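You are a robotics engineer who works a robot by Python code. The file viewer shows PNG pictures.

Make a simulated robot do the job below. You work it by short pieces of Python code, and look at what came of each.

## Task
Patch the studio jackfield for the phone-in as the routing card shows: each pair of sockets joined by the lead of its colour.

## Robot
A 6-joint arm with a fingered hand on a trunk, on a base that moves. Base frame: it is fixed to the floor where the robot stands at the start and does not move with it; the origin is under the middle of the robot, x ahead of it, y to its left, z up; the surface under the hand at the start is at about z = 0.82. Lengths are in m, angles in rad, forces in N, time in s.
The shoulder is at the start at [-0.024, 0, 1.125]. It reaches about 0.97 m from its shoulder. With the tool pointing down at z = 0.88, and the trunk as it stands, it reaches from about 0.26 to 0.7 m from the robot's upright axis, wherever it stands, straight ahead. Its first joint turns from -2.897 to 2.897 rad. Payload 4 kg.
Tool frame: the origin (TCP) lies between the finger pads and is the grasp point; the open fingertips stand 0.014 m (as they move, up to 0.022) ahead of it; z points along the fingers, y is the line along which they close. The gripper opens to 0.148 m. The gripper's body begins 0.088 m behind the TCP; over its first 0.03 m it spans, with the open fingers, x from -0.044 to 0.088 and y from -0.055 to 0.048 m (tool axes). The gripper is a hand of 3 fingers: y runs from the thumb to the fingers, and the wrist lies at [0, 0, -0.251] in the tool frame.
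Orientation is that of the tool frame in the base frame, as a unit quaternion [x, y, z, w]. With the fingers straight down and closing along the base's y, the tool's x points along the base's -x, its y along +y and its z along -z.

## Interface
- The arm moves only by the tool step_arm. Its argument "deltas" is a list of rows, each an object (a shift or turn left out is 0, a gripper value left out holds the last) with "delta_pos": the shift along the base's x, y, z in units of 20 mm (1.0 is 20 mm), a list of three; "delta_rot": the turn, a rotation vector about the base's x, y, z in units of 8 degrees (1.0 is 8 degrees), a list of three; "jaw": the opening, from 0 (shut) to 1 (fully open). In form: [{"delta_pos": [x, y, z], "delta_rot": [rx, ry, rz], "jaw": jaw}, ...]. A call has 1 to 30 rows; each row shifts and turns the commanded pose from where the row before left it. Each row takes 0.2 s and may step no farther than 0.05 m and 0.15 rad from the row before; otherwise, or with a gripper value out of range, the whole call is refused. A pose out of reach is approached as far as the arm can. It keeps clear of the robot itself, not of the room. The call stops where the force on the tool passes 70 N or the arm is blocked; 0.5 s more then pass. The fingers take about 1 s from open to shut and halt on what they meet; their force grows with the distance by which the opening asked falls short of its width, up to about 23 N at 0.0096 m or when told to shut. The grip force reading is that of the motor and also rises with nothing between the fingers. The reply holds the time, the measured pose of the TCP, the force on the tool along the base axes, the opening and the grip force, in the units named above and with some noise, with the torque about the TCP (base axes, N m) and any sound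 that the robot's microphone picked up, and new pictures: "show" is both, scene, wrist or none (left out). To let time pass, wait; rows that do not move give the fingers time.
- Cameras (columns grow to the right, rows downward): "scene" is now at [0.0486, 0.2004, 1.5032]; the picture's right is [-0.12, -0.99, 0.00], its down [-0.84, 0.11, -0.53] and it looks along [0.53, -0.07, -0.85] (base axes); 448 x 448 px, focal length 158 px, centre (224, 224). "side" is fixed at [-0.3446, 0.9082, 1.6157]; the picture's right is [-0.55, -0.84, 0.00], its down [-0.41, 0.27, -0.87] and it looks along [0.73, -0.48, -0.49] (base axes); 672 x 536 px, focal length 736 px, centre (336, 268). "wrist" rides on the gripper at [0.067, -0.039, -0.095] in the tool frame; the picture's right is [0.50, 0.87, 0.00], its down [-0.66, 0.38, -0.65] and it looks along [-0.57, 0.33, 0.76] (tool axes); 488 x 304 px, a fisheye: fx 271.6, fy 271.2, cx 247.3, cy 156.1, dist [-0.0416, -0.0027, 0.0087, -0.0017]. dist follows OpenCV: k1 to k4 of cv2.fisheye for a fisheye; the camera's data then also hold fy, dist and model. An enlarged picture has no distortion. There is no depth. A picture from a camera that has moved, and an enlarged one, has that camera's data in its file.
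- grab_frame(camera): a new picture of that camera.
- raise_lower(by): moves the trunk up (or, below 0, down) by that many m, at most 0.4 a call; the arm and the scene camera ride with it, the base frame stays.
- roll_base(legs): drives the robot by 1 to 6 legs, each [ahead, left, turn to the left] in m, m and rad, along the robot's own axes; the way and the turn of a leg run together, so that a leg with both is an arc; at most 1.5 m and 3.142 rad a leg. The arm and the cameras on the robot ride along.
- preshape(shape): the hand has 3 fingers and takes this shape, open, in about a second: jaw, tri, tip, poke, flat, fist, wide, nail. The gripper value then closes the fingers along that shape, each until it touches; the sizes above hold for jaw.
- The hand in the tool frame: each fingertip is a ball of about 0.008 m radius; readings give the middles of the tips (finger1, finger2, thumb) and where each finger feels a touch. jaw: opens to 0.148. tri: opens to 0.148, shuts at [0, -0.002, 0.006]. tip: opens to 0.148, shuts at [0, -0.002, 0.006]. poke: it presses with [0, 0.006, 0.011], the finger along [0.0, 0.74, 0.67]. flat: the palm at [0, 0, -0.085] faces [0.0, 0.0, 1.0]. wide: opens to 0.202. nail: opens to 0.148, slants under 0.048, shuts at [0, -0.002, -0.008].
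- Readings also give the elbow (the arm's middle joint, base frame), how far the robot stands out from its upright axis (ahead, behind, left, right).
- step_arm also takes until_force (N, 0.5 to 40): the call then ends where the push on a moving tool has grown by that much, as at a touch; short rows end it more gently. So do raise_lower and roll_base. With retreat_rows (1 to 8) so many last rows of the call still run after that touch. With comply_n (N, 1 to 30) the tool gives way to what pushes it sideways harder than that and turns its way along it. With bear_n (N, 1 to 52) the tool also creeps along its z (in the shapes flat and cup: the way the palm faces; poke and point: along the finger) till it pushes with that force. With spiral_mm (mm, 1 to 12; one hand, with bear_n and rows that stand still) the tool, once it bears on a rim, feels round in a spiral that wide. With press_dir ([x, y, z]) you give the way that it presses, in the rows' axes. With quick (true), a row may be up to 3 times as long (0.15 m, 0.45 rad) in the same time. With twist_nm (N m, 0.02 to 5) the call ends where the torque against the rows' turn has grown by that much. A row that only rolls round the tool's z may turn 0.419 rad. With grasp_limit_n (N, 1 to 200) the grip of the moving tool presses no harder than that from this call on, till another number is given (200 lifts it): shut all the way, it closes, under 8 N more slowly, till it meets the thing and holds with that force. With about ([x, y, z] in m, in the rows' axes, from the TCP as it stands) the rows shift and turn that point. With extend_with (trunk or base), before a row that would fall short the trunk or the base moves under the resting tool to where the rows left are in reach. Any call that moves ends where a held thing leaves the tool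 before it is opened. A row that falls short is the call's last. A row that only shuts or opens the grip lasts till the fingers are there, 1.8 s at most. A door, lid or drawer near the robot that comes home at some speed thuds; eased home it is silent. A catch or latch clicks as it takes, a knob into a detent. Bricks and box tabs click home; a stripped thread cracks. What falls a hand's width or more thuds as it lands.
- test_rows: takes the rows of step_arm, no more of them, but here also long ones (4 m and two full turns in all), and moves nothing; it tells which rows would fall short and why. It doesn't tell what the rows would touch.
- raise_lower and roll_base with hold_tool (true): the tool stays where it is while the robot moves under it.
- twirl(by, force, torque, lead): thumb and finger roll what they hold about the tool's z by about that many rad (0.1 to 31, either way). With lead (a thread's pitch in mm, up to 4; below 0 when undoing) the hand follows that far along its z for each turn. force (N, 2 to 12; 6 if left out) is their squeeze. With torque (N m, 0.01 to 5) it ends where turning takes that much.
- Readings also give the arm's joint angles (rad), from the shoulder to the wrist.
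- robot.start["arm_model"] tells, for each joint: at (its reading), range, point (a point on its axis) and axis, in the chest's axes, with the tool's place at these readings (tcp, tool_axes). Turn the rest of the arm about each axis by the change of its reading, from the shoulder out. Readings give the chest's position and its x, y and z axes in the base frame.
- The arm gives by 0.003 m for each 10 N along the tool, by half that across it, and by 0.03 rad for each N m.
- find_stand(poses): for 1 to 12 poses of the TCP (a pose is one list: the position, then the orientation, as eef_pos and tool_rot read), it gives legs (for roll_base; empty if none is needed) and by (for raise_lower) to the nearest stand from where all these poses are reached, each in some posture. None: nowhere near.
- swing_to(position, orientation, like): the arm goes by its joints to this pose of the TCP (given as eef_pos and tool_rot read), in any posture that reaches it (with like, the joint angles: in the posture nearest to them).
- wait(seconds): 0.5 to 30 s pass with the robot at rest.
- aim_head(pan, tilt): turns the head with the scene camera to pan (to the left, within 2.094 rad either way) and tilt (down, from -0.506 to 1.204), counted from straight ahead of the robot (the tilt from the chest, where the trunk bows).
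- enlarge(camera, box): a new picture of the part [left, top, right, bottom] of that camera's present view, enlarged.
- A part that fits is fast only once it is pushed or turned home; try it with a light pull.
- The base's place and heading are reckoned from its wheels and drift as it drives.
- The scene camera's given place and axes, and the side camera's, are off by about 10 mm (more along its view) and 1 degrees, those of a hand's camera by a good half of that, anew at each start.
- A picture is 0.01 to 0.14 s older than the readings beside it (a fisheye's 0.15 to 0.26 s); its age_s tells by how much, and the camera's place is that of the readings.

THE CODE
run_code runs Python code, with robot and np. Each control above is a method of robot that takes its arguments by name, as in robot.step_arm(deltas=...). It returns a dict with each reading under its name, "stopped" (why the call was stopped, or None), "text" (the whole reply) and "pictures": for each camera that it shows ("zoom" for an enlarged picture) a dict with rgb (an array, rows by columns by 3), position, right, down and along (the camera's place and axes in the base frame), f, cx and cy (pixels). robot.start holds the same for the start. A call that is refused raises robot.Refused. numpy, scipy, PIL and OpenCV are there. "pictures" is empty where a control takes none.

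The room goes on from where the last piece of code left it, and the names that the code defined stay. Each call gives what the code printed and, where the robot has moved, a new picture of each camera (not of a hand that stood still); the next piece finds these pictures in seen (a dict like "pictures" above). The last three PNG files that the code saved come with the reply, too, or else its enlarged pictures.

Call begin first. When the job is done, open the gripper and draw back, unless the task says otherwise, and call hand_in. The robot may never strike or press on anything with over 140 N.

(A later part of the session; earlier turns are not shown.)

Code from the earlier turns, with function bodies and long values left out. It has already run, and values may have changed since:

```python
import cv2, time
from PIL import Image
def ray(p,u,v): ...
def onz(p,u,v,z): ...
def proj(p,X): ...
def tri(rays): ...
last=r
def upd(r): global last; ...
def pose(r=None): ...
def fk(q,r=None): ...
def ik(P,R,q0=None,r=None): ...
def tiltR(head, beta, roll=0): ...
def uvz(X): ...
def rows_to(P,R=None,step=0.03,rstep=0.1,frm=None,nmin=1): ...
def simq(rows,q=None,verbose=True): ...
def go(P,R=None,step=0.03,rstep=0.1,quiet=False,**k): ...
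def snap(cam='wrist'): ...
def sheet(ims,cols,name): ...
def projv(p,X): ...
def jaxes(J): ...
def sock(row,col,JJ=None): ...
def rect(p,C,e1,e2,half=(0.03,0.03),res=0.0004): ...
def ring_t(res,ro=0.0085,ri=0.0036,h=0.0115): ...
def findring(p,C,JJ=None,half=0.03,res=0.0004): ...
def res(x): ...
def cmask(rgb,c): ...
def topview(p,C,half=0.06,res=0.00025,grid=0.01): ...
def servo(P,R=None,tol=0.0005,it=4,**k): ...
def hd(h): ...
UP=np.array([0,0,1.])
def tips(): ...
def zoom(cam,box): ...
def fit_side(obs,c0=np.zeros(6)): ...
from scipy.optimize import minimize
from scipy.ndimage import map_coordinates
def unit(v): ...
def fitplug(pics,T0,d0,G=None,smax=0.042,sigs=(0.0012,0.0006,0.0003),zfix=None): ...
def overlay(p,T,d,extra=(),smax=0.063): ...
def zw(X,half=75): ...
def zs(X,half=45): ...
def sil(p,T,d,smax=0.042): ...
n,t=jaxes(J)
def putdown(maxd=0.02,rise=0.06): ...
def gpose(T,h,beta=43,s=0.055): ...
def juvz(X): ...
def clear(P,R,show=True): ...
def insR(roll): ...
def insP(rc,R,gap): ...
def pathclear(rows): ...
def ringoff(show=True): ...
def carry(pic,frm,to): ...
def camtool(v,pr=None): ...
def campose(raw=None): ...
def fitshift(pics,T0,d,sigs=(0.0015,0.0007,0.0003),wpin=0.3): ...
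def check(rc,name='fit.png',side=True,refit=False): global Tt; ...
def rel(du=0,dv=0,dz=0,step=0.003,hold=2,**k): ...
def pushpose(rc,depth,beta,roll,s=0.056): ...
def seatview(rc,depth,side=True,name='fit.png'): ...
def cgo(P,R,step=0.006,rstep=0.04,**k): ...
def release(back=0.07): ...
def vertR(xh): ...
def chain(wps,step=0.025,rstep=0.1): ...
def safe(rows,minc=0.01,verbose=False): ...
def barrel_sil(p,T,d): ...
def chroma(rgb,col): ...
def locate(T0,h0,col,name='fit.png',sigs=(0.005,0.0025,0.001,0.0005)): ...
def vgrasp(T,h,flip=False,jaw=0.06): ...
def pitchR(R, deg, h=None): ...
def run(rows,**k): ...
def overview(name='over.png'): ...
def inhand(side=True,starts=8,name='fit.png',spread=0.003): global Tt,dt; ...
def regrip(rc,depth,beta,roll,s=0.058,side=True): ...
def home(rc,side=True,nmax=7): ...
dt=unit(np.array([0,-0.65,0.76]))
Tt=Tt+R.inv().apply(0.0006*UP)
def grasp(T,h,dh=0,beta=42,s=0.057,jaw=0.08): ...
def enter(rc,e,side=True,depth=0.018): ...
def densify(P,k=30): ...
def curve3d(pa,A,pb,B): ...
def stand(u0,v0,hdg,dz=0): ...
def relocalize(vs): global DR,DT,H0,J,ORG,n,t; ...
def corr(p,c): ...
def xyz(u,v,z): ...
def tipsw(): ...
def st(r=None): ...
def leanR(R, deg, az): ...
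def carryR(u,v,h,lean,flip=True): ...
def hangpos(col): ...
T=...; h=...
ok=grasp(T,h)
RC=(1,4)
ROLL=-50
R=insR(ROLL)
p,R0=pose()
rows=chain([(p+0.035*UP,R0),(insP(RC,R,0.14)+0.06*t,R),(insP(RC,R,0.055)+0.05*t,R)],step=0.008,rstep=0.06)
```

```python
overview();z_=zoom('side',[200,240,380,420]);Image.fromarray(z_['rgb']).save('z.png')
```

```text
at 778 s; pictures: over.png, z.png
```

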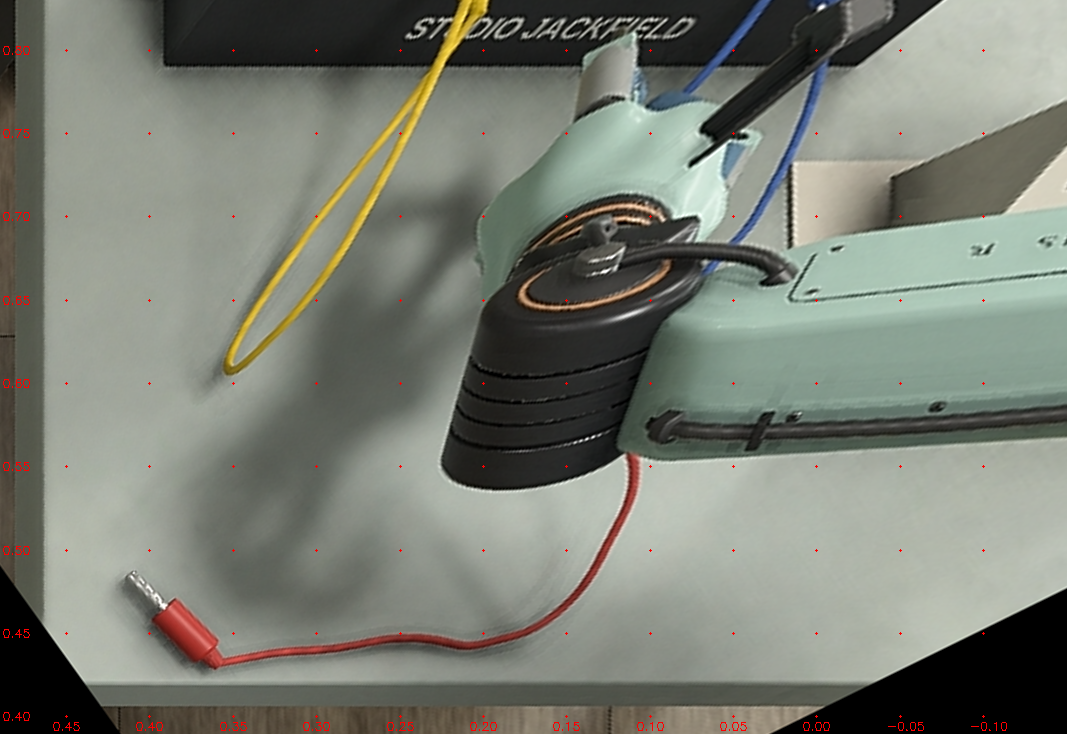

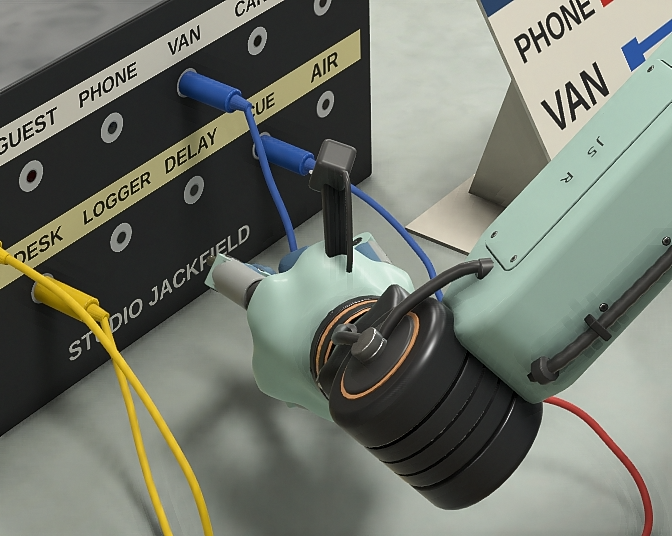

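```python
R=insR(-15)
rows=chain([(insP(RC,R,0.055)+0.05*t,R)],step=0.008,rstep=0.06)
if safe(rows):
    run(rows);st();inhand()
```

```text
path clearance {'table': (0.043, 'f2k'), 'card': (0.121, 'cam'), 'box': (0.092, 'thd'), (1, 5): (0.096, 'f1d'), (1, 2): (0.05, 'thd'), (0, 1): (0.082, 'thk'), (0, 4): (0.062, 'thd')}
ik err 0.0 min|q5| 0.93 end q [-0.83  1.02  0.    1.38 -1.44  0.93 -1.17]
uvz [0.681  0.2004 0.9048] F [-0.1 -0.6 -0.1] w 0.0166 gf 10.8 q [-0.831, 1.028, 0.0, 1.374, -1.436, 0.934, -1.178]
   > touch: [[0.0065, 0.0051, 0.0037], [-0.0072, 0.006, 0.0043], [0.0006, -0.0016, 0.0059]]
tip tool [-0.0022 -0.026   0.0541] d tool [-0.0624 -0.5719  0.8179] | d uvz [ 0.9986 -0.0001 -0.0535] cost -3.25
at 781 s; pictures: scene, wrist, side, fit.png
```

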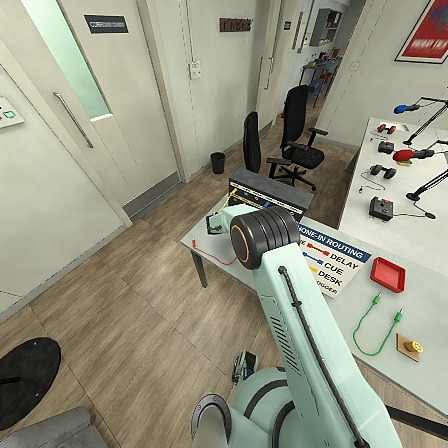

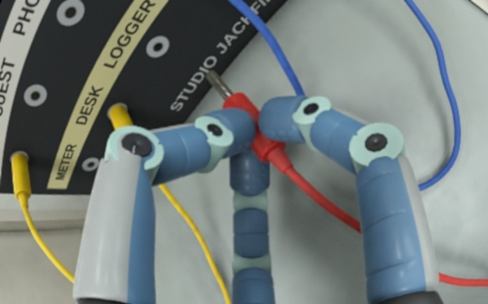

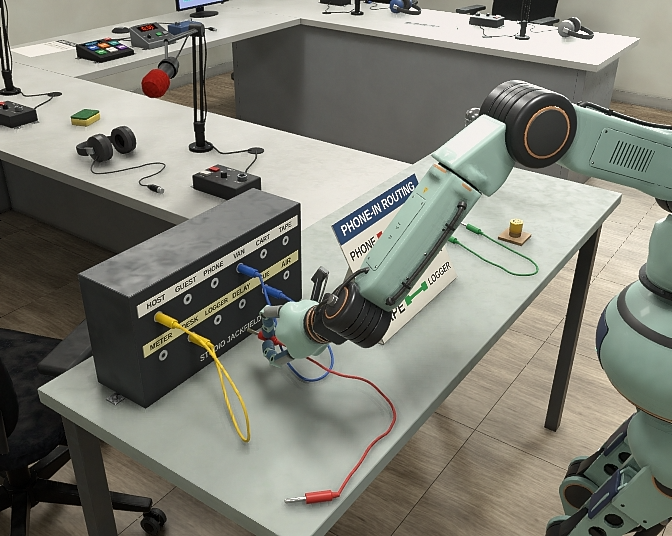

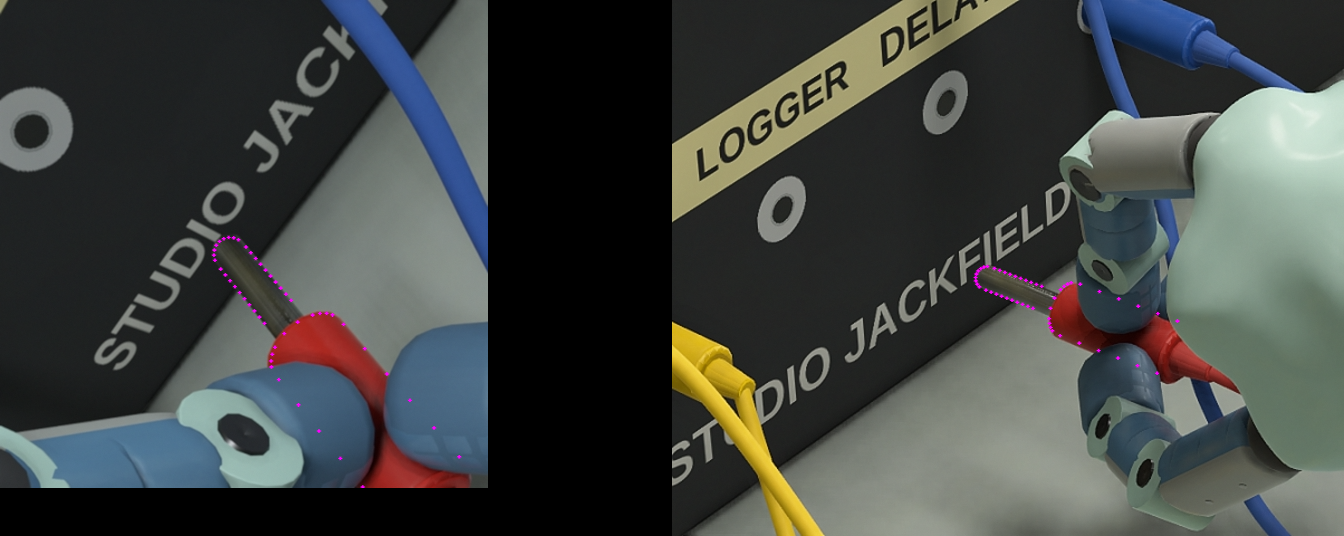

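```python
ROLL=-35;R=insR(ROLL)
rows=chain([(insP(RC,R,0.035)+0.045*t,R),(insP(RC,R,0.014),R)],step=0.005,rstep=0.05)
if safe(rows):
    run(rows+[{},{}],until_force=4);st();e,dl=check(RC,refit=False)
```

```text
path clearance {'table': (0.049, 'f2k'), 'card': (0.087, 'f1k'), 'box': (0.055, 'tht'), (1, 5): (0.04, 'f1d'), (1, 2): (0.053, 'thd'), (0, 1): (0.089, 'thk'), (0, 4): (0.028, 'thk')}
ik err 0.0 min|q5| 0.97 end q [-0.78  1.13  0.    1.26 -1.48  1.13 -1.46]
uvz [0.7218 0.1544 0.9054] F [0.2 0.1 0.1] w 0.0103 gf 0.1 q [-0.78, 1.131, 0.0, 1.257, -1.484, 1.126, -1.457]
   > touch: [[0.0069, 0.0062, 0.0066], [-0.007, 0.006, 0.0064], -]
rings [(0, 3), (1, 1), (1, 4)] hand offset mm [-2.59  0.33  0.84] rms px 0.31
tip-socket mm [-16.4   1.4   0.8] d [1.    0.001 0.004]
at 786 s; pictures: scene, wrist, side, fit.png
```

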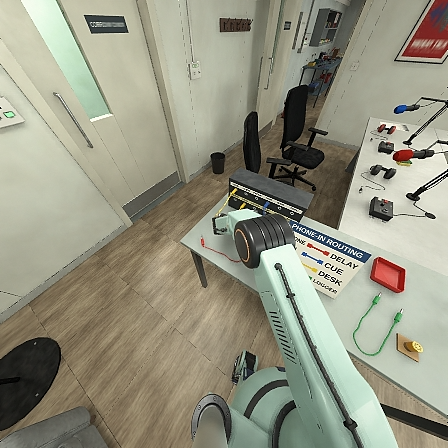

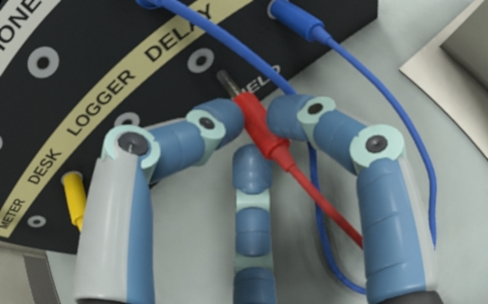

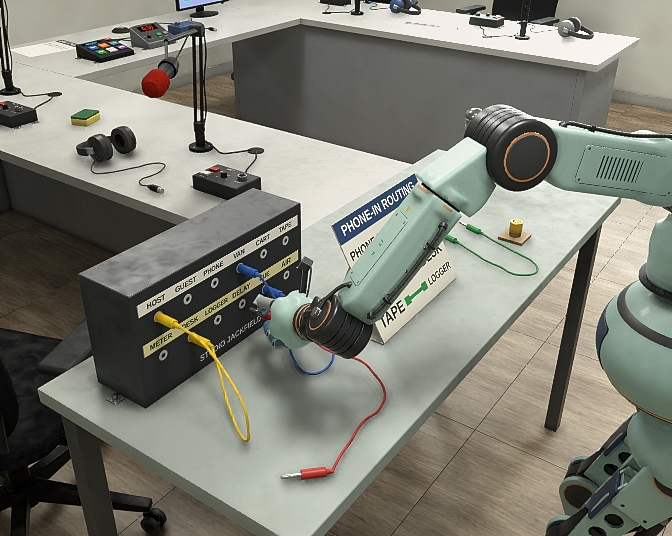

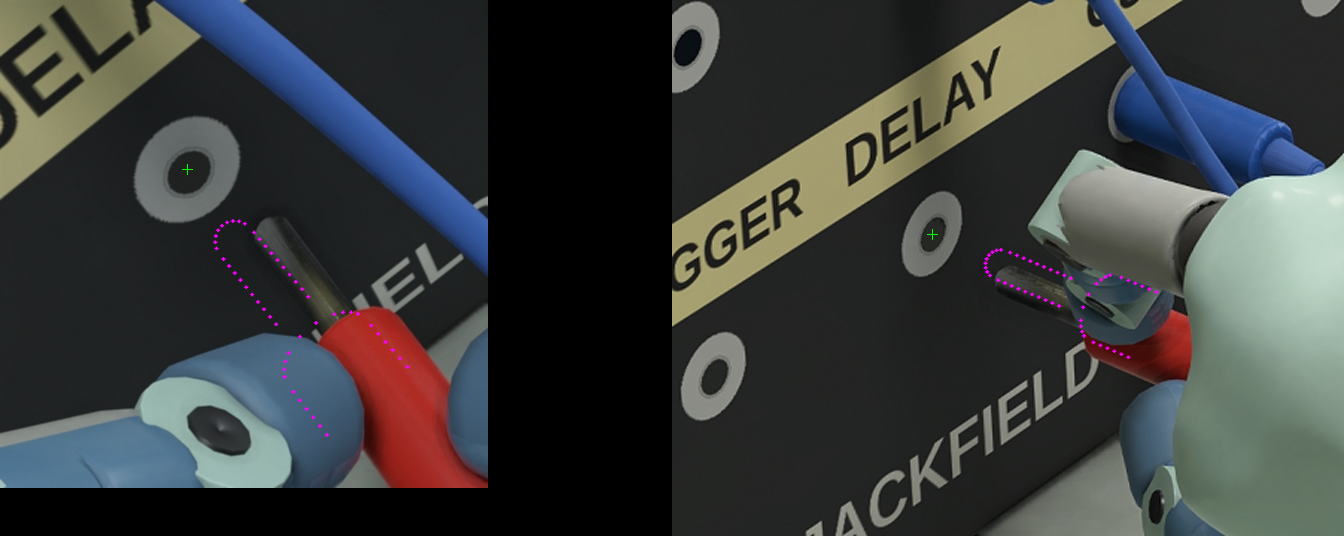

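```python
print(last['text'][:1500]);tips()
Told,dold=Tt.copy(),dt.copy()
inhand();st();tips()
```

```text
clock: 786.0
eef_pos: [0.6171, 0.4059, 0.9054]
tool_rot: [0.76, -0.378, 0.484, -0.216]
force: [-0.2, 0.3, 0.5]
mean force: [-0.18, 0.21, 0.35]
wrist_torque: [0.01, 0.0, 0.02]
width: 0.0129
grip_force: 0.0
shape: tri
fingertips: [[0.0143, 0.0081, 0.0076], [-0.0143, 0.008, 0.0055], [0.0002, -0.0135, 0.006]]
touch: [[0.0076, 0.0096, 0.0077], [-0.0075, 0.0084, 0.0069], -]
joint angles: [-0.78, 1.131, 0.0, 1.257, -1.484, 1.127, -1.457]
elbow: [0.3389, 0.1726, 1.2557]
trunk travel left (down, up): [-0.304, 0.013]
robot x, y, heading: [0.2426, -0.1686, 0.513]
stands out: [0.632, 0.26, 0.501, 0.26]
chest position: [0.206, -0.1894, 1.16]
chest axes: [[0.8674, 0.4892, -0.0915], [-0.4912, 0.871, 0.0], [0.0797, 0.0449, 0.9958]]
head pan, tilt: [0.452, 0.899]
w 0.0129 gf 0.0 tips [[0.0143, 0.0081, 0.0076], [-0.0143, 0.008, 0.0055], [0.0002, -0.0135, 0.006]] r [0.0164 0.0164 0.0135]
tip tool [ 0.0034 -0.0273  0.0583] d tool [ 0.0165 -0.7394  0.6731] | d uvz [0.9714 0.0636 0.2287] cost -2.43
uvz [0.7218 0.1543 0.9053] F [ 0.2  0.1 -0. ] w 0.0126 gf 0.0 q [-0.78, 1.131, 0.0, 1.257, -1.484, 1.126, -1.457]
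   > touch: [[0.0072, 0.01, 0.0069], [-0.0072, 0.0077, 0.007], -]
w 0.0126 gf 0.0 tips [[0.013, 0.0083, 0.0069], [-0.0123, 0.0065, 0.0064], [0.0002, -0.0135, 0.006]] r [0.0154 0.0139 0.0135]
at 787 s; pictures: scene, wrist, side, fit.png
```

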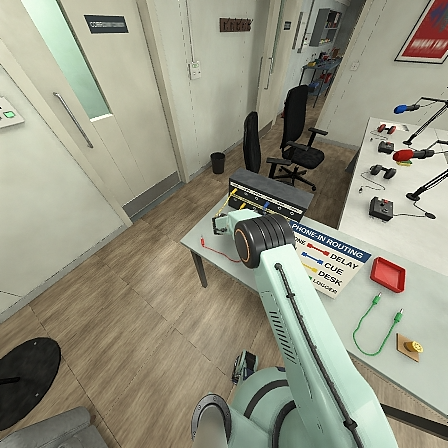

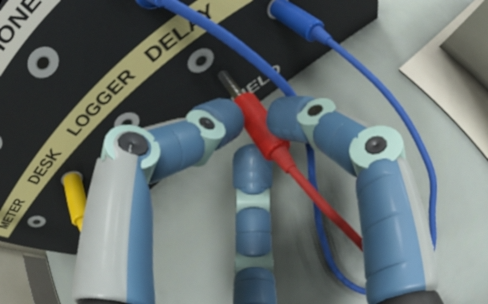

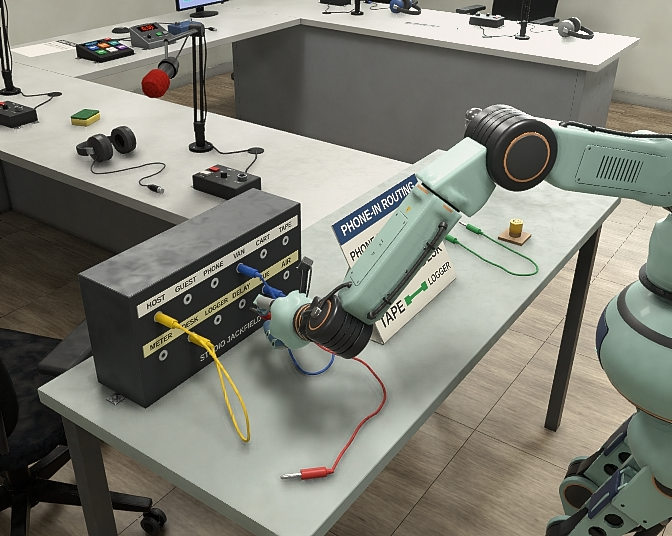

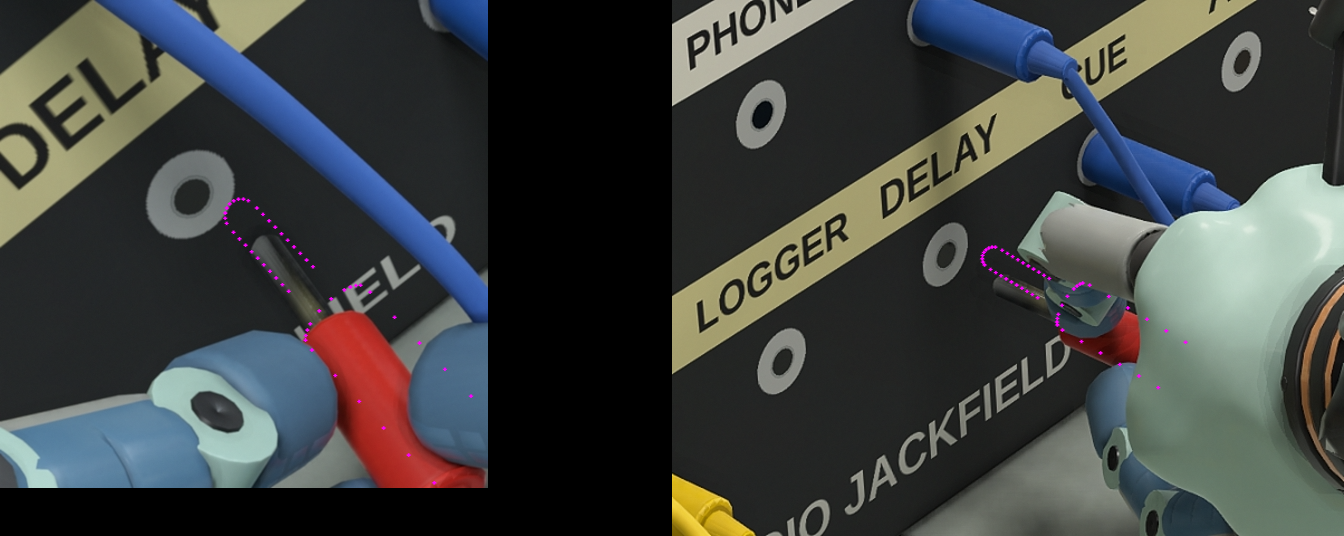

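```python
def inhand2(Tt0,dt0,starts=8,spread=0.0015,side=True,name='fit.png'):
    global Tt,dt
    dl=ringoff();p,R=campose()
    T0=p+dl+R.apply(Tt0);d0=R.apply(unit(np.array(dt0)))
    a=zw(T0-dl-0.016*d0,60);a['position']=a['position']+dl
    pics=[a]+([zs(T0-0.01*d0,30)] if side else [])
    rng=np.random.default_rng(0);best=None
    for k in range(starts):
        T,d,c=fitplug(pics,T0+(rng.normal(size=3)*spread if k else 0),d0,smax=0.038)
        print(R.inv().apply(T-p-dl),R.inv().apply(d),round(c,2))
        if best is None or c<best[2]: best=(T,d,c)
    T,d,c=best
    Tt,dt=R.inv().apply(T-p-dl),R.inv().apply(d)
    print('tip tool',Tt,'d tool',dt,'| d uvz',uvz(d),'cost',round(c,2),'tip-sock',uvz(T-sock(*RC))*1000)
    sheet([overlay(q,T,d,[sock(*RC)]) for q in pics],2,name)
inhand2([0.002,-0.022,0.057],[0.0,-0.53,0.85])
```

```text
rings [(0, 3), (1, 1), (1, 4)] hand offset mm [-2.68  0.31  0.86] rms px 0.32
[-0.0014 -0.02    0.0606] [-0.0807 -0.4547  0.887 ] -2.62
[ 0.0052 -0.0232  0.0553] [ 0.1093 -0.5848  0.8038] -2.27
[-0.0014 -0.02    0.0606] [-0.0804 -0.4543  0.8872] -2.62
[-0.0014 -0.02    0.0606] [-0.0806 -0.4547  0.887 ] -2.62
[-0.0014 -0.02    0.0606] [-0.0806 -0.4547  0.887 ] -2.62
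[-0.0014 -0.02    0.0606] [-0.0808 -0.4544  0.8871] -2.62
[-0.0014 -0.02    0.0606] [-0.0805 -0.455   0.8868] -2.62
[-0.0014 -0.02    0.0606] [-0.0806 -0.4544  0.8871] -2.62
tip tool [-0.0014 -0.02    0.0606] d tool [-0.0806 -0.4547  0.887 ] | d uvz [ 0.9911 -0.0609 -0.1181] cost -2.62 tip-sock [-14.5029  -4.3131  -5.8767]
at 787 s; pictures: scene, wrist, side, fit.png
```

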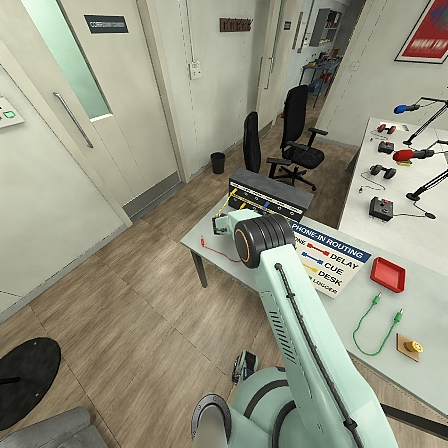

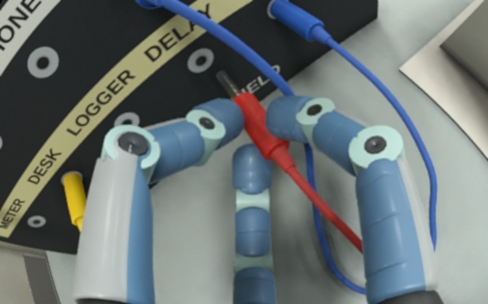

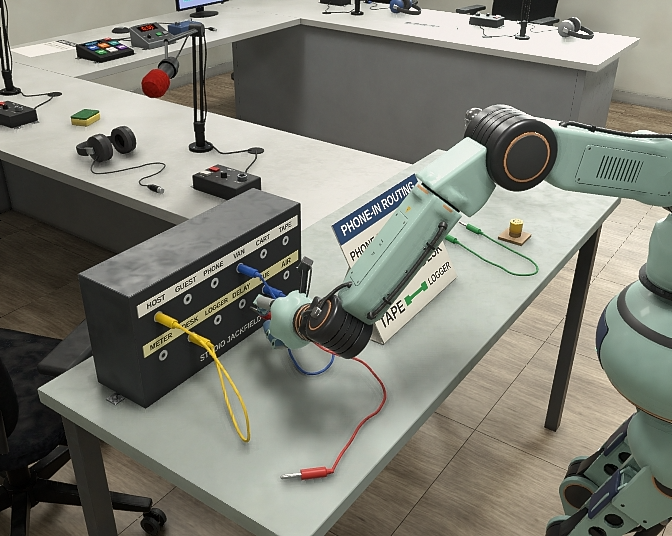

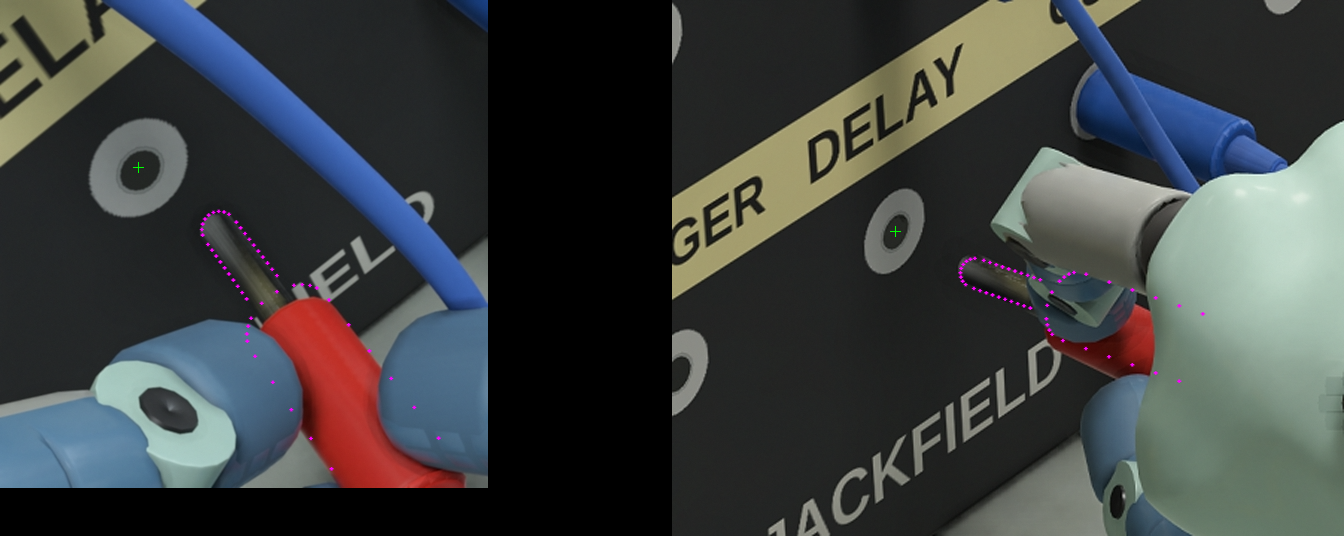

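```python
rel(0.008,0.0043,0.0059,step=0.002);st()
inhand2(Tt,dt,starts=4)
```

```text
STOPPED stopped in row 1: the held thing left the tool; the commanded pose is now the measured one
uvz [0.7214 0.1543 0.9054] F [-0.2  0.5  0.2] w 0.0125 gf 0.1 q [-0.78, 1.131, 0.0, 1.258, -1.484, 1.126, -1.456]
   > touch: [[0.0076, 0.008, 0.0062], [-0.0067, 0.0072, 0.0074], -]
   > stopped in row 1: the held thing left the tool; the commanded pose is now the measured one
rings [(0, 3), (1, 1), (1, 4)] hand offset mm [-2.59  0.28  0.9 ] rms px 0.31
[-0.0004 -0.0218  0.06  ] [-0.0497 -0.5054  0.8615] -2.63
[-0.0004 -0.0218  0.06  ] [-0.0492 -0.5058  0.8613] -2.63
[-0.0004 -0.0218  0.06  ] [-0.0495 -0.5057  0.8613] -2.63
[-0.0009 -0.0216  0.0607] [-0.0602 -0.4989  0.8646] -2.71
tip tool [-0.0009 -0.0216  0.0607] d tool [-0.0602 -0.4989  0.8646] | d uvz [ 0.9966 -0.0498 -0.0659] cost -2.71 tip-sock [-13.9339  -4.1584  -4.4615]
at 789 s; pictures: scene, wrist, side, fit.png
```

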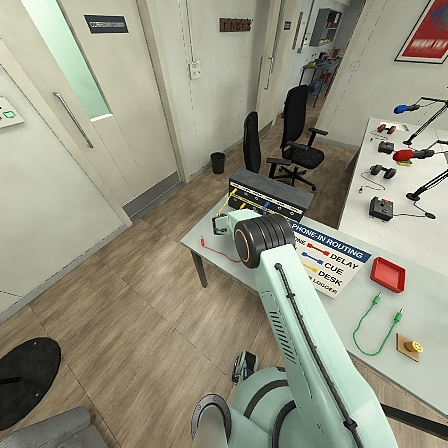

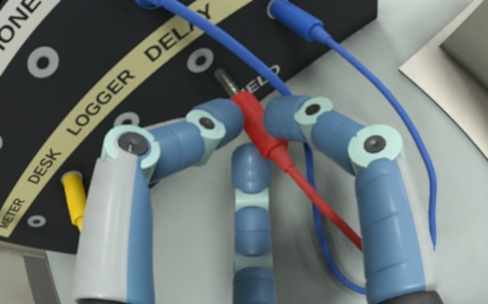

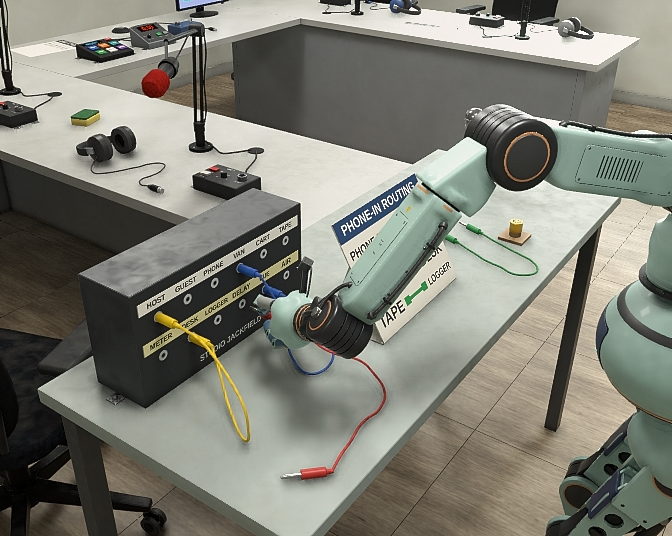

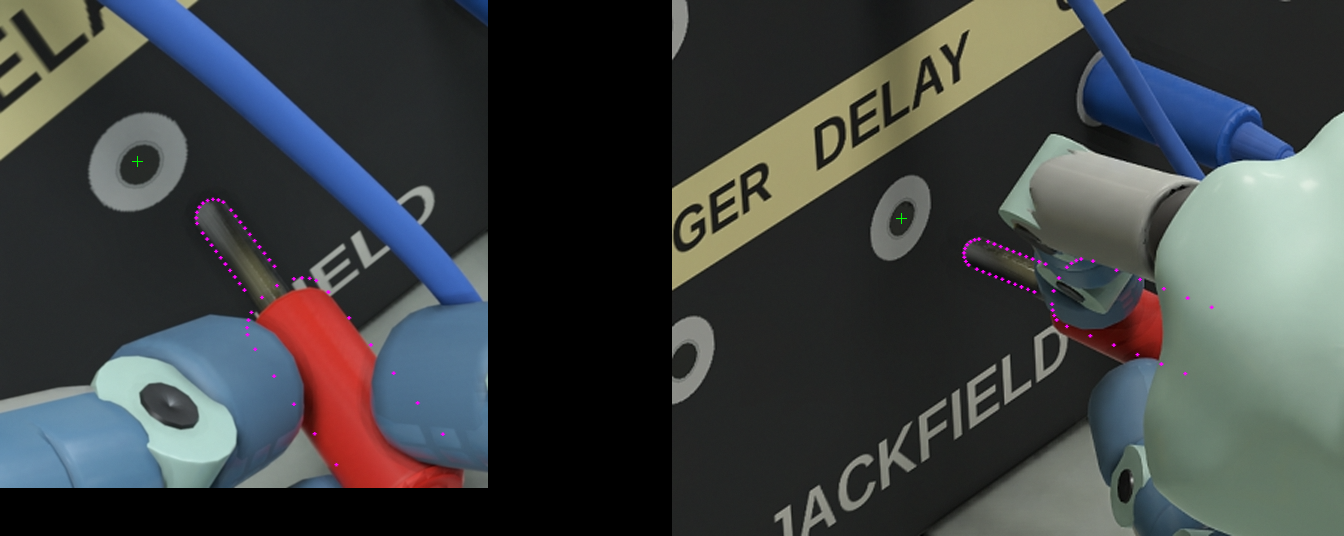

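```python
rel(0.008,0.004,0.004,step=0.002);st()
inhand2(Tt,dt,starts=4)
```

```text
uvz [0.731  0.1574 0.9098] F [-0.1  0.4 -0.1] w 0.013 gf 0.0 q [-0.773, 1.141, 0.0, 1.216, -1.473, 1.124, -1.491]
   > touch: [[0.007, 0.0091, 0.0068], [-0.0071, 0.008, 0.0061], -]
rings [(0, 3), (1, 1), (1, 4)] hand offset mm [-2.75  0.45  1.44] rms px 0.27
[-0.0011 -0.0213  0.0615] [-0.0673 -0.467   0.8817] -2.49
[-0.0011 -0.0213  0.0614] [-0.067  -0.4679  0.8812] -2.49
[-0.0011 -0.0213  0.0614] [-0.0679 -0.4675  0.8814] -2.49
[-0.0012 -0.0217  0.0623] [-0.0753 -0.4551  0.8873] -2.49
tip tool [-0.0011 -0.0213  0.0615] d tool [-0.0673 -0.467   0.8817] | d uvz [ 0.9927 -0.0639 -0.1022] cost -2.49 tip-sock [-4.8897 -0.5569 -1.9767]
at 791 s; pictures: scene, wrist, side, fit.png
```

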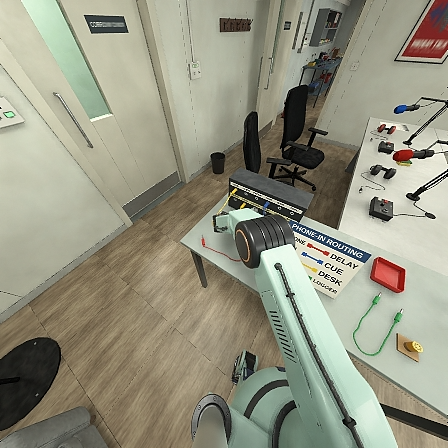

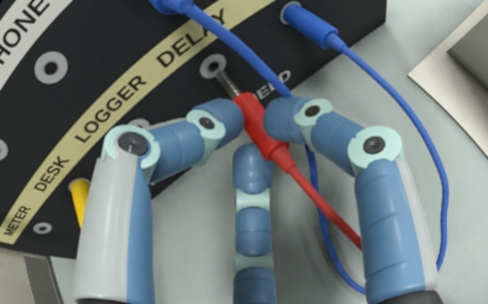

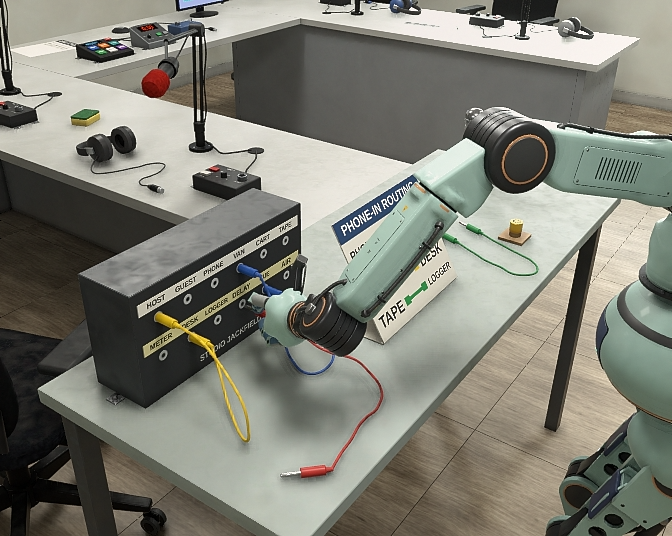

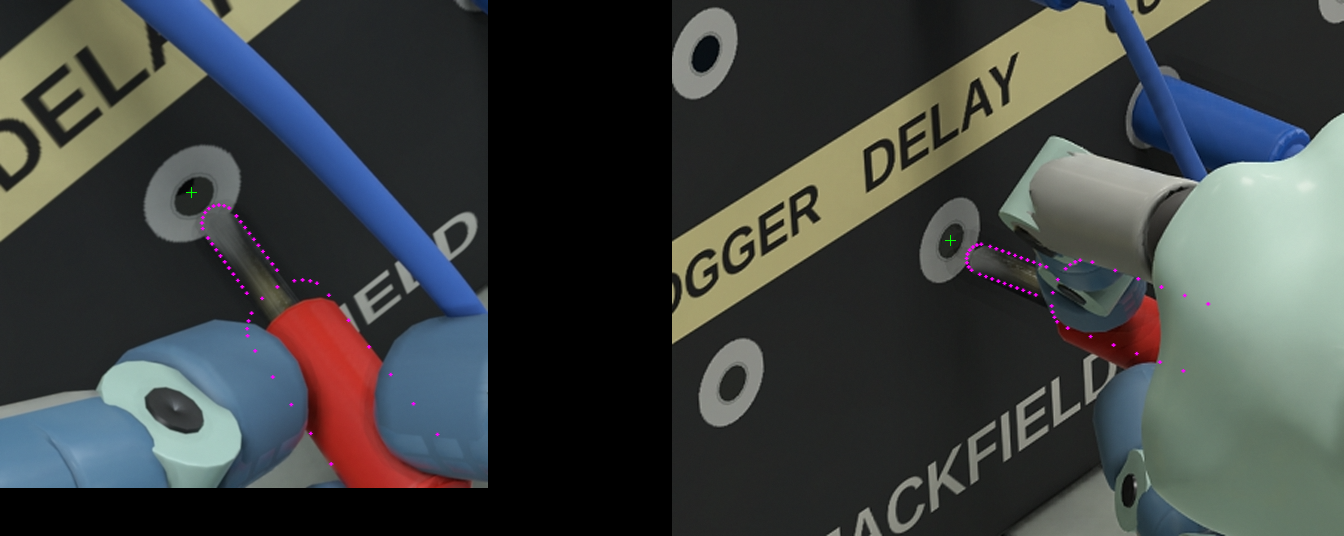

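```python
def fitplug3(pics,T0,d0,col,sigs=(0.0012,0.0006,0.0003),G=None):
    e1=unit(np.cross(d0,[0.01,0.02,1]));e2=np.cross(e1,d0)
    def par(x):
        d=unit(d0+(x[3]*e1+x[4]*e2)/0.03*1e-3);return T0-0.02*d0+x[:3]*1e-3+0.02*d,d
    x=np.zeros(5);pin=np.array(([1]*10+[0]*6)*2+[1]*9+[0]*10,bool)
    for sg in sigs:
        ims=[];chs=[]
        for p in pics:
            k=p['f']/((T0-p['position'])@p['along']);s_=max(0.7,sg*k*0.7)
            ims.append(cv2.GaussianBlur(np.sqrt(p['rgb'].astype(np.float32)),(0,0),s_))
            chs.append(cv2.GaussianBlur(chroma(p['rgb'],col),(0,0),s_))
        def cost(x):
            T,d=par(x);c=0
            for p,im,ch in zip(pics,ims,chs):
                X,N=sil(p,T,d,0.038);X=X[pin];N=N[pin];a=projv(p,X+sg*N)-0.5;b=projv(p,X-sg*N)-0.5
                D=np.array([map_coordinates(im[...,i],a[:,::-1].T,order=1)-map_coordinates(im[...,i],b[:,::-1].T,order=1) for i in range(3)])
                c-=0.3*np.mean(np.sqrt(np.linalg.norm(D,axis=0)+0.3))
                X,N=barrel_sil(p,T,d);a=projv(p,X+sg*N)-0.5;b=projv(p,X-sg*N)-0.5
                c+=np.mean(map_coordinates(ch,a[:,::-1].T,order=1)-map_coordinates(ch,b[:,::-1].T,order=1))
            if G is not None: c+=0.005*(np.linalg.norm(np.cross(G-T,d))/0.001)**2
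            return c
        o=minimize(cost,x,method='Nelder-Mead',options=dict(initial_simplex=np.vstack([x,x+np.eye(5)*sg*1500]),xatol=0.02,fatol=1e-4,maxfev=900));x=o.x
    return (*par(x),o.fun)
def inhand3(Tt0,dt0,col,starts=5,spread=0.001,side=True,name='fit.png',Gt=None,rings=True):
    global Tt,dt
    dl=ringoff() if rings else np.zeros(3);p,R=campose()
    T0=p+dl+R.apply(Tt0);d0=R.apply(unit(np.array(dt0)))
    a=zw(T0-dl-0.022*d0,65);a['position']=a['position']+dl
    pics=[a]+([zs(T0-0.015*d0,30)] if side else [])
    rng=np.random.default_rng(0);best=None
    G=None if Gt is None else p+dl+R.apply(Gt)
    for k in range(starts):
        T,d,c=fitplug3(pics,T0+(rng.normal(size=3)*spread if k else 0),d0,col,G=G)
        print(R.inv().apply(T-p-dl),R.inv().apply(d),round(c,3))
        if best is None or c<best[2]: best=(T,d,c)
    T,d,c=best
    Tt,dt=R.inv().apply(T-p-dl),R.inv().apply(d)
    print('tip tool',Tt,'d tool',dt,'| d uvz',uvz(d),'cost',round(c,2),'tip-sock',uvz(T-sock(*RC))*1000)
    sheet([overlay(q,T,d,[sock(*RC)],0.066) for q in pics],2,name);return T-sock(*RC),d
e,d=inhand3([-0.001,-0.023,0.059],[-0.02,-0.55,0.83],'red')
```

```text
rings [(0, 3), (1, 1), (1, 4)] hand offset mm [-2.77  0.43  1.47] rms px 0.25
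[-0.0003 -0.0213  0.0612] [ 0.0032 -0.5415  0.8407] -1.225
[ 0.0007 -0.022   0.0598] [ 0.0265 -0.5672  0.8232] -1.106
[ 0.0007 -0.022   0.0598] [ 0.0266 -0.5672  0.8231] -1.106
[-0.0004 -0.0216  0.0607] [-0.0003 -0.5793  0.8151] -1.314
[ 0.0007 -0.022   0.0598] [ 0.0268 -0.567   0.8233] -1.106
tip tool [-0.0004 -0.0216  0.0607] d tool [-0.0003 -0.5793  0.8151] | d uvz [ 0.9981 -0.0448  0.0433] cost -1.31 tip-sock [-5.3827 -0.7765 -0.9614]
at 791 s; pictures: scene, wrist, side, fit.png
```

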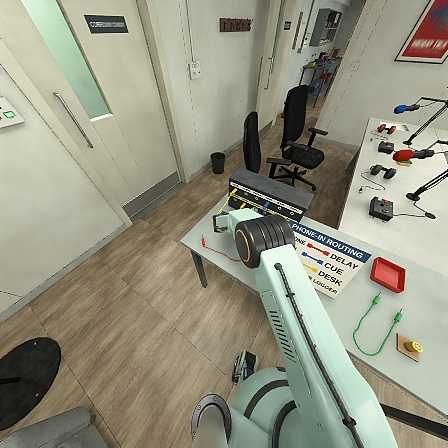

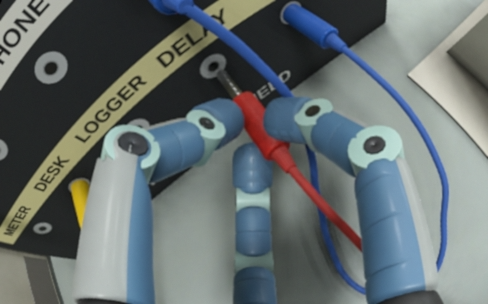

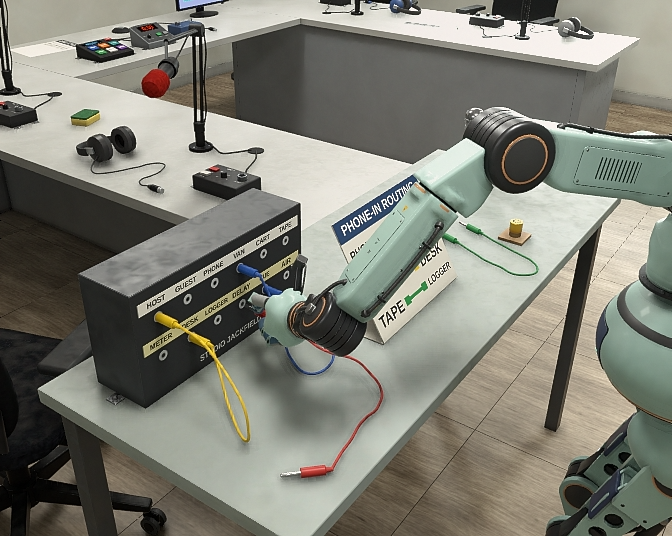

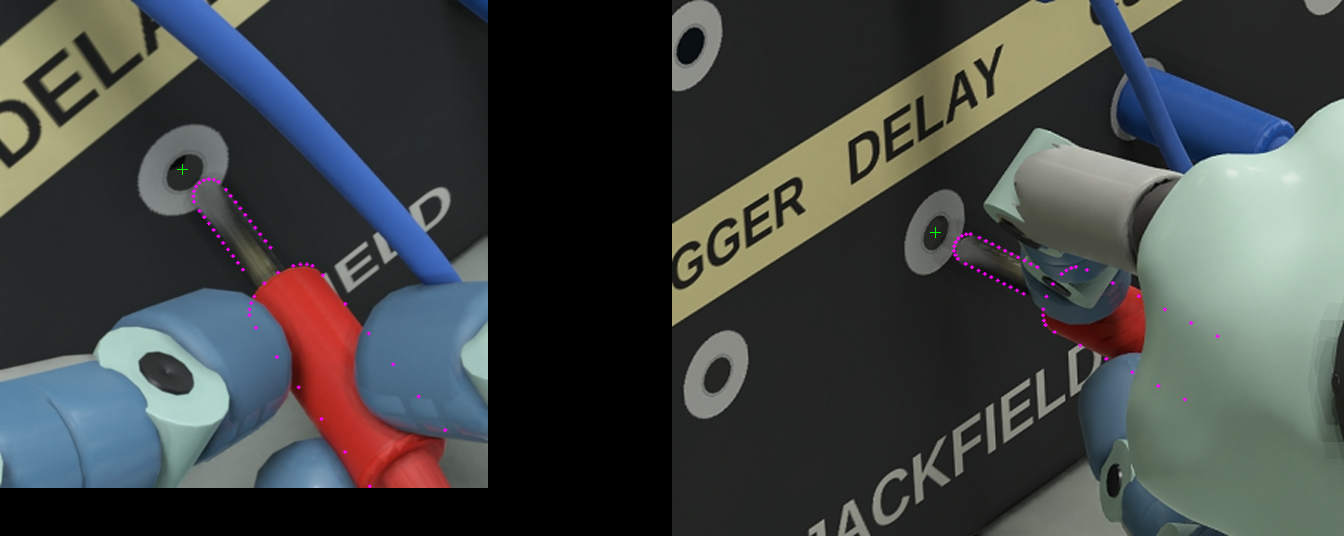

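```python
rel(0.001,0.0005,0.0006,step=0.002)
rel(0.012,step=0.001,until_force=3);st();tips()
e,dl=check(RC)
```

```text
uvz [0.743  0.1567 0.9113] F [-0.1  0.3 -0.4] w 0.012 gf 0.0 q [-0.757, 1.154, 0.0, 1.18, -1.473, 1.115, -1.52]
   > touch: [[0.0061, 0.0088, 0.0072], [-0.0078, 0.0088, 0.0069], -]
w 0.012 gf 0.0 tips [[0.0132, 0.0073, 0.0059], [-0.0112, 0.0074, 0.0064], [0.0002, -0.0135, 0.006]] r [0.0151 0.0134 0.0135]
rings [(0, 3), (1, 1)] hand offset mm [-2.02  0.2  -0.3 ] rms px 0.04
tip-socket mm [ 7.3 -1.9  0.7] d [ 0.998 -0.045  0.045]
at 796 s; pictures: scene, wrist, side, fit.png
```

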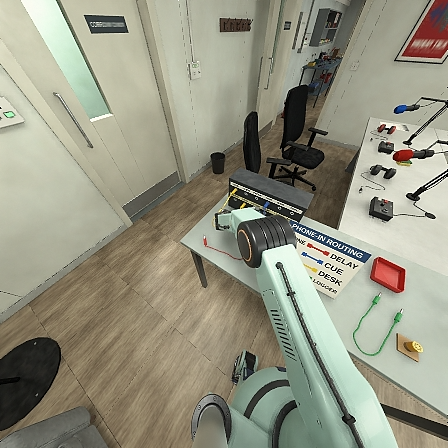

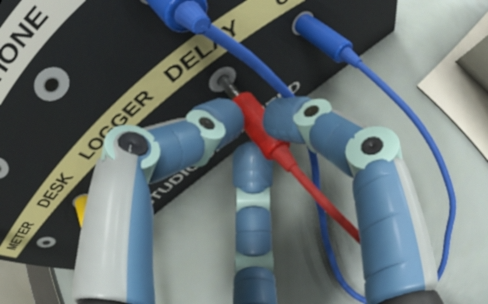

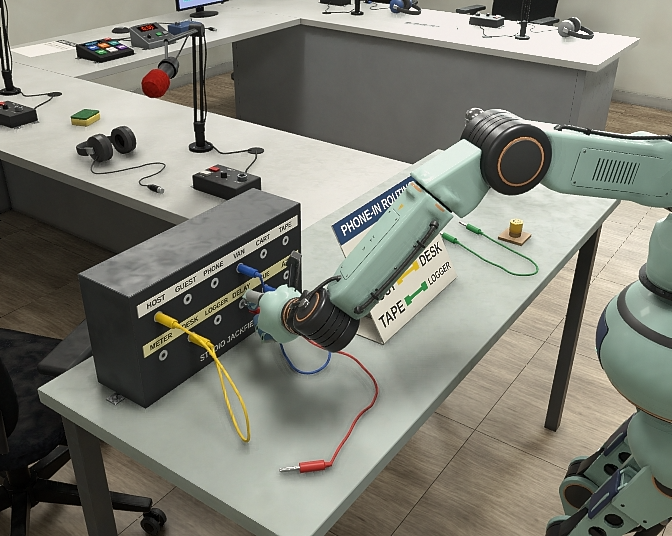

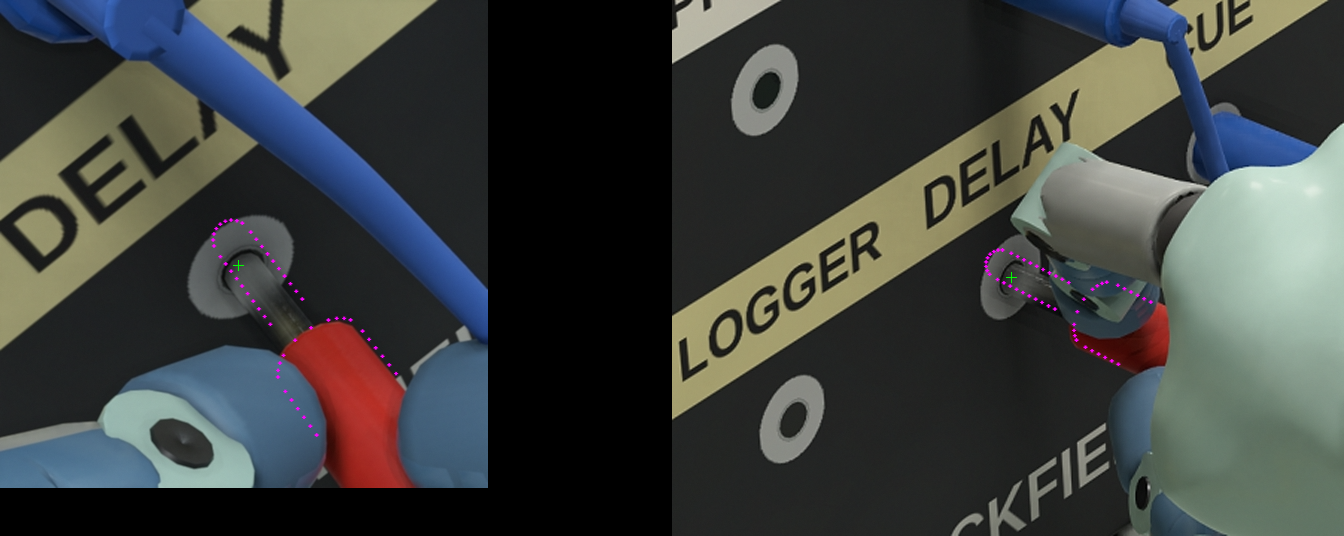

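```python
rel(0.011,0.0005,0,step=0.001,until_force=4);st();tips()
e,dl=check(RC)
```

```text
STOPPED stopped in row 8: the force on the tool changed by as much as was asked; the commanded pos
uvz [0.746  0.1581 0.9113] F [-0.6 -0.2 -0.1] w 0.0125 gf 0.0 q [-0.754, 1.162, 0.0, 1.159, -1.47, 1.114, -1.534]
   > touch: [[0.007, 0.0087, 0.0067], [-0.0068, 0.008, 0.0066], -]
   > stopped in row 8: the force on the tool changed by as much as was asked; the commanded pose now lies on the row's line, as far alo
w 0.0125 gf 0.0 tips [[0.0132, 0.0073, 0.0059], [-0.0112, 0.0074, 0.0064], [0.0002, -0.0135, 0.006]] r [0.0151 0.0134 0.0135]
rings [(0, 3), (1, 1)] hand offset mm [-4.25 -0.66  0.35] rms px 0.02
tip-socket mm [11.  -0.9  0.6] d [ 0.998 -0.045  0.046]
at 798 s; pictures: scene, wrist, side, fit.png
```

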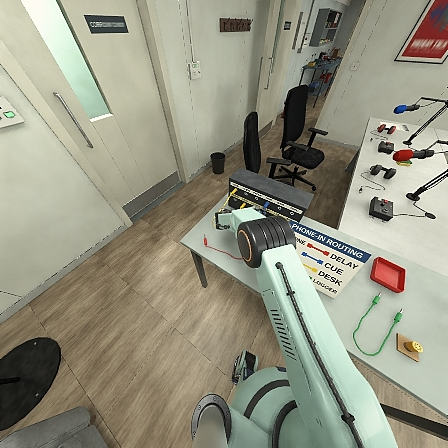

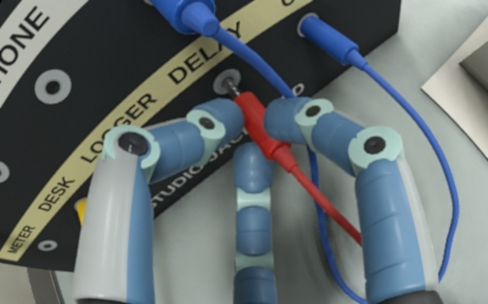

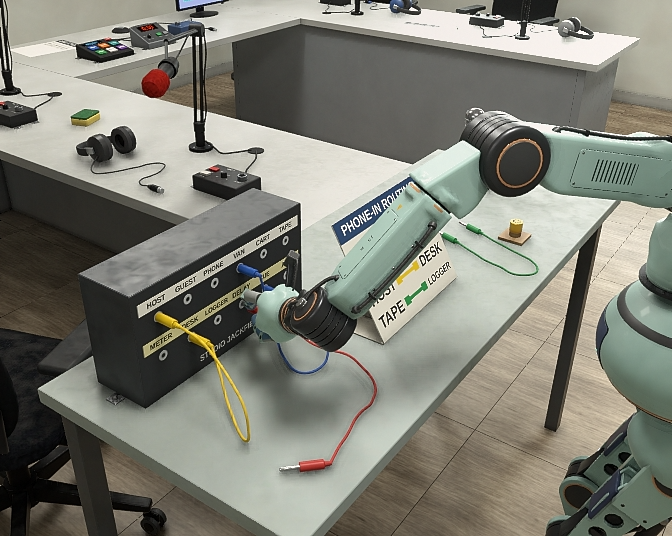

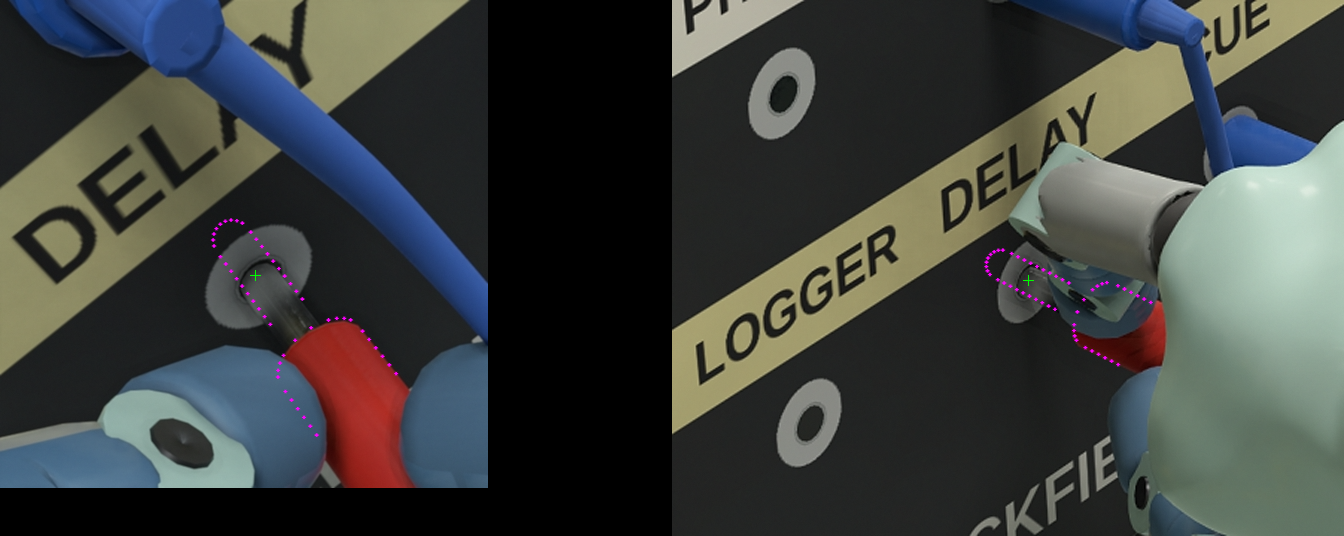

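```python
rel(0.007,0,0,step=0.001,until_force=6);st();tips()
e,dl=check(RC)
```

```text
STOPPED stopped in row 5: the force on the tool changed by as much as was asked; the commanded pos
uvz [0.7479 0.1578 0.9107] F [-1.6 -0.5 -0.5] w 0.0125 gf 0.0 q [-0.75, 1.166, 0.0, 1.152, -1.468, 1.114, -1.538]
   > touch: [[0.0066, 0.0079, 0.0075], [-0.007, 0.0085, 0.0061], -]
   > stopped in row 5: the force on the tool changed by as much as was asked; the commanded pose now lies on the row's line, as far alo
w 0.0125 gf 0.0 tips [[0.0132, 0.0073, 0.0059], [-0.0112, 0.0074, 0.0064], [0.0002, -0.0135, 0.006]] r [0.0151 0.0134 0.0135]
rings [(0, 3), (1, 1)] hand offset mm [-3.89 -0.01 -0.96] rms px 0.1
tip-socket mm [12.9 -1.3 -0.1] d [ 0.998 -0.045  0.045]
at 801 s; pictures: scene, wrist, side, fit.png
```

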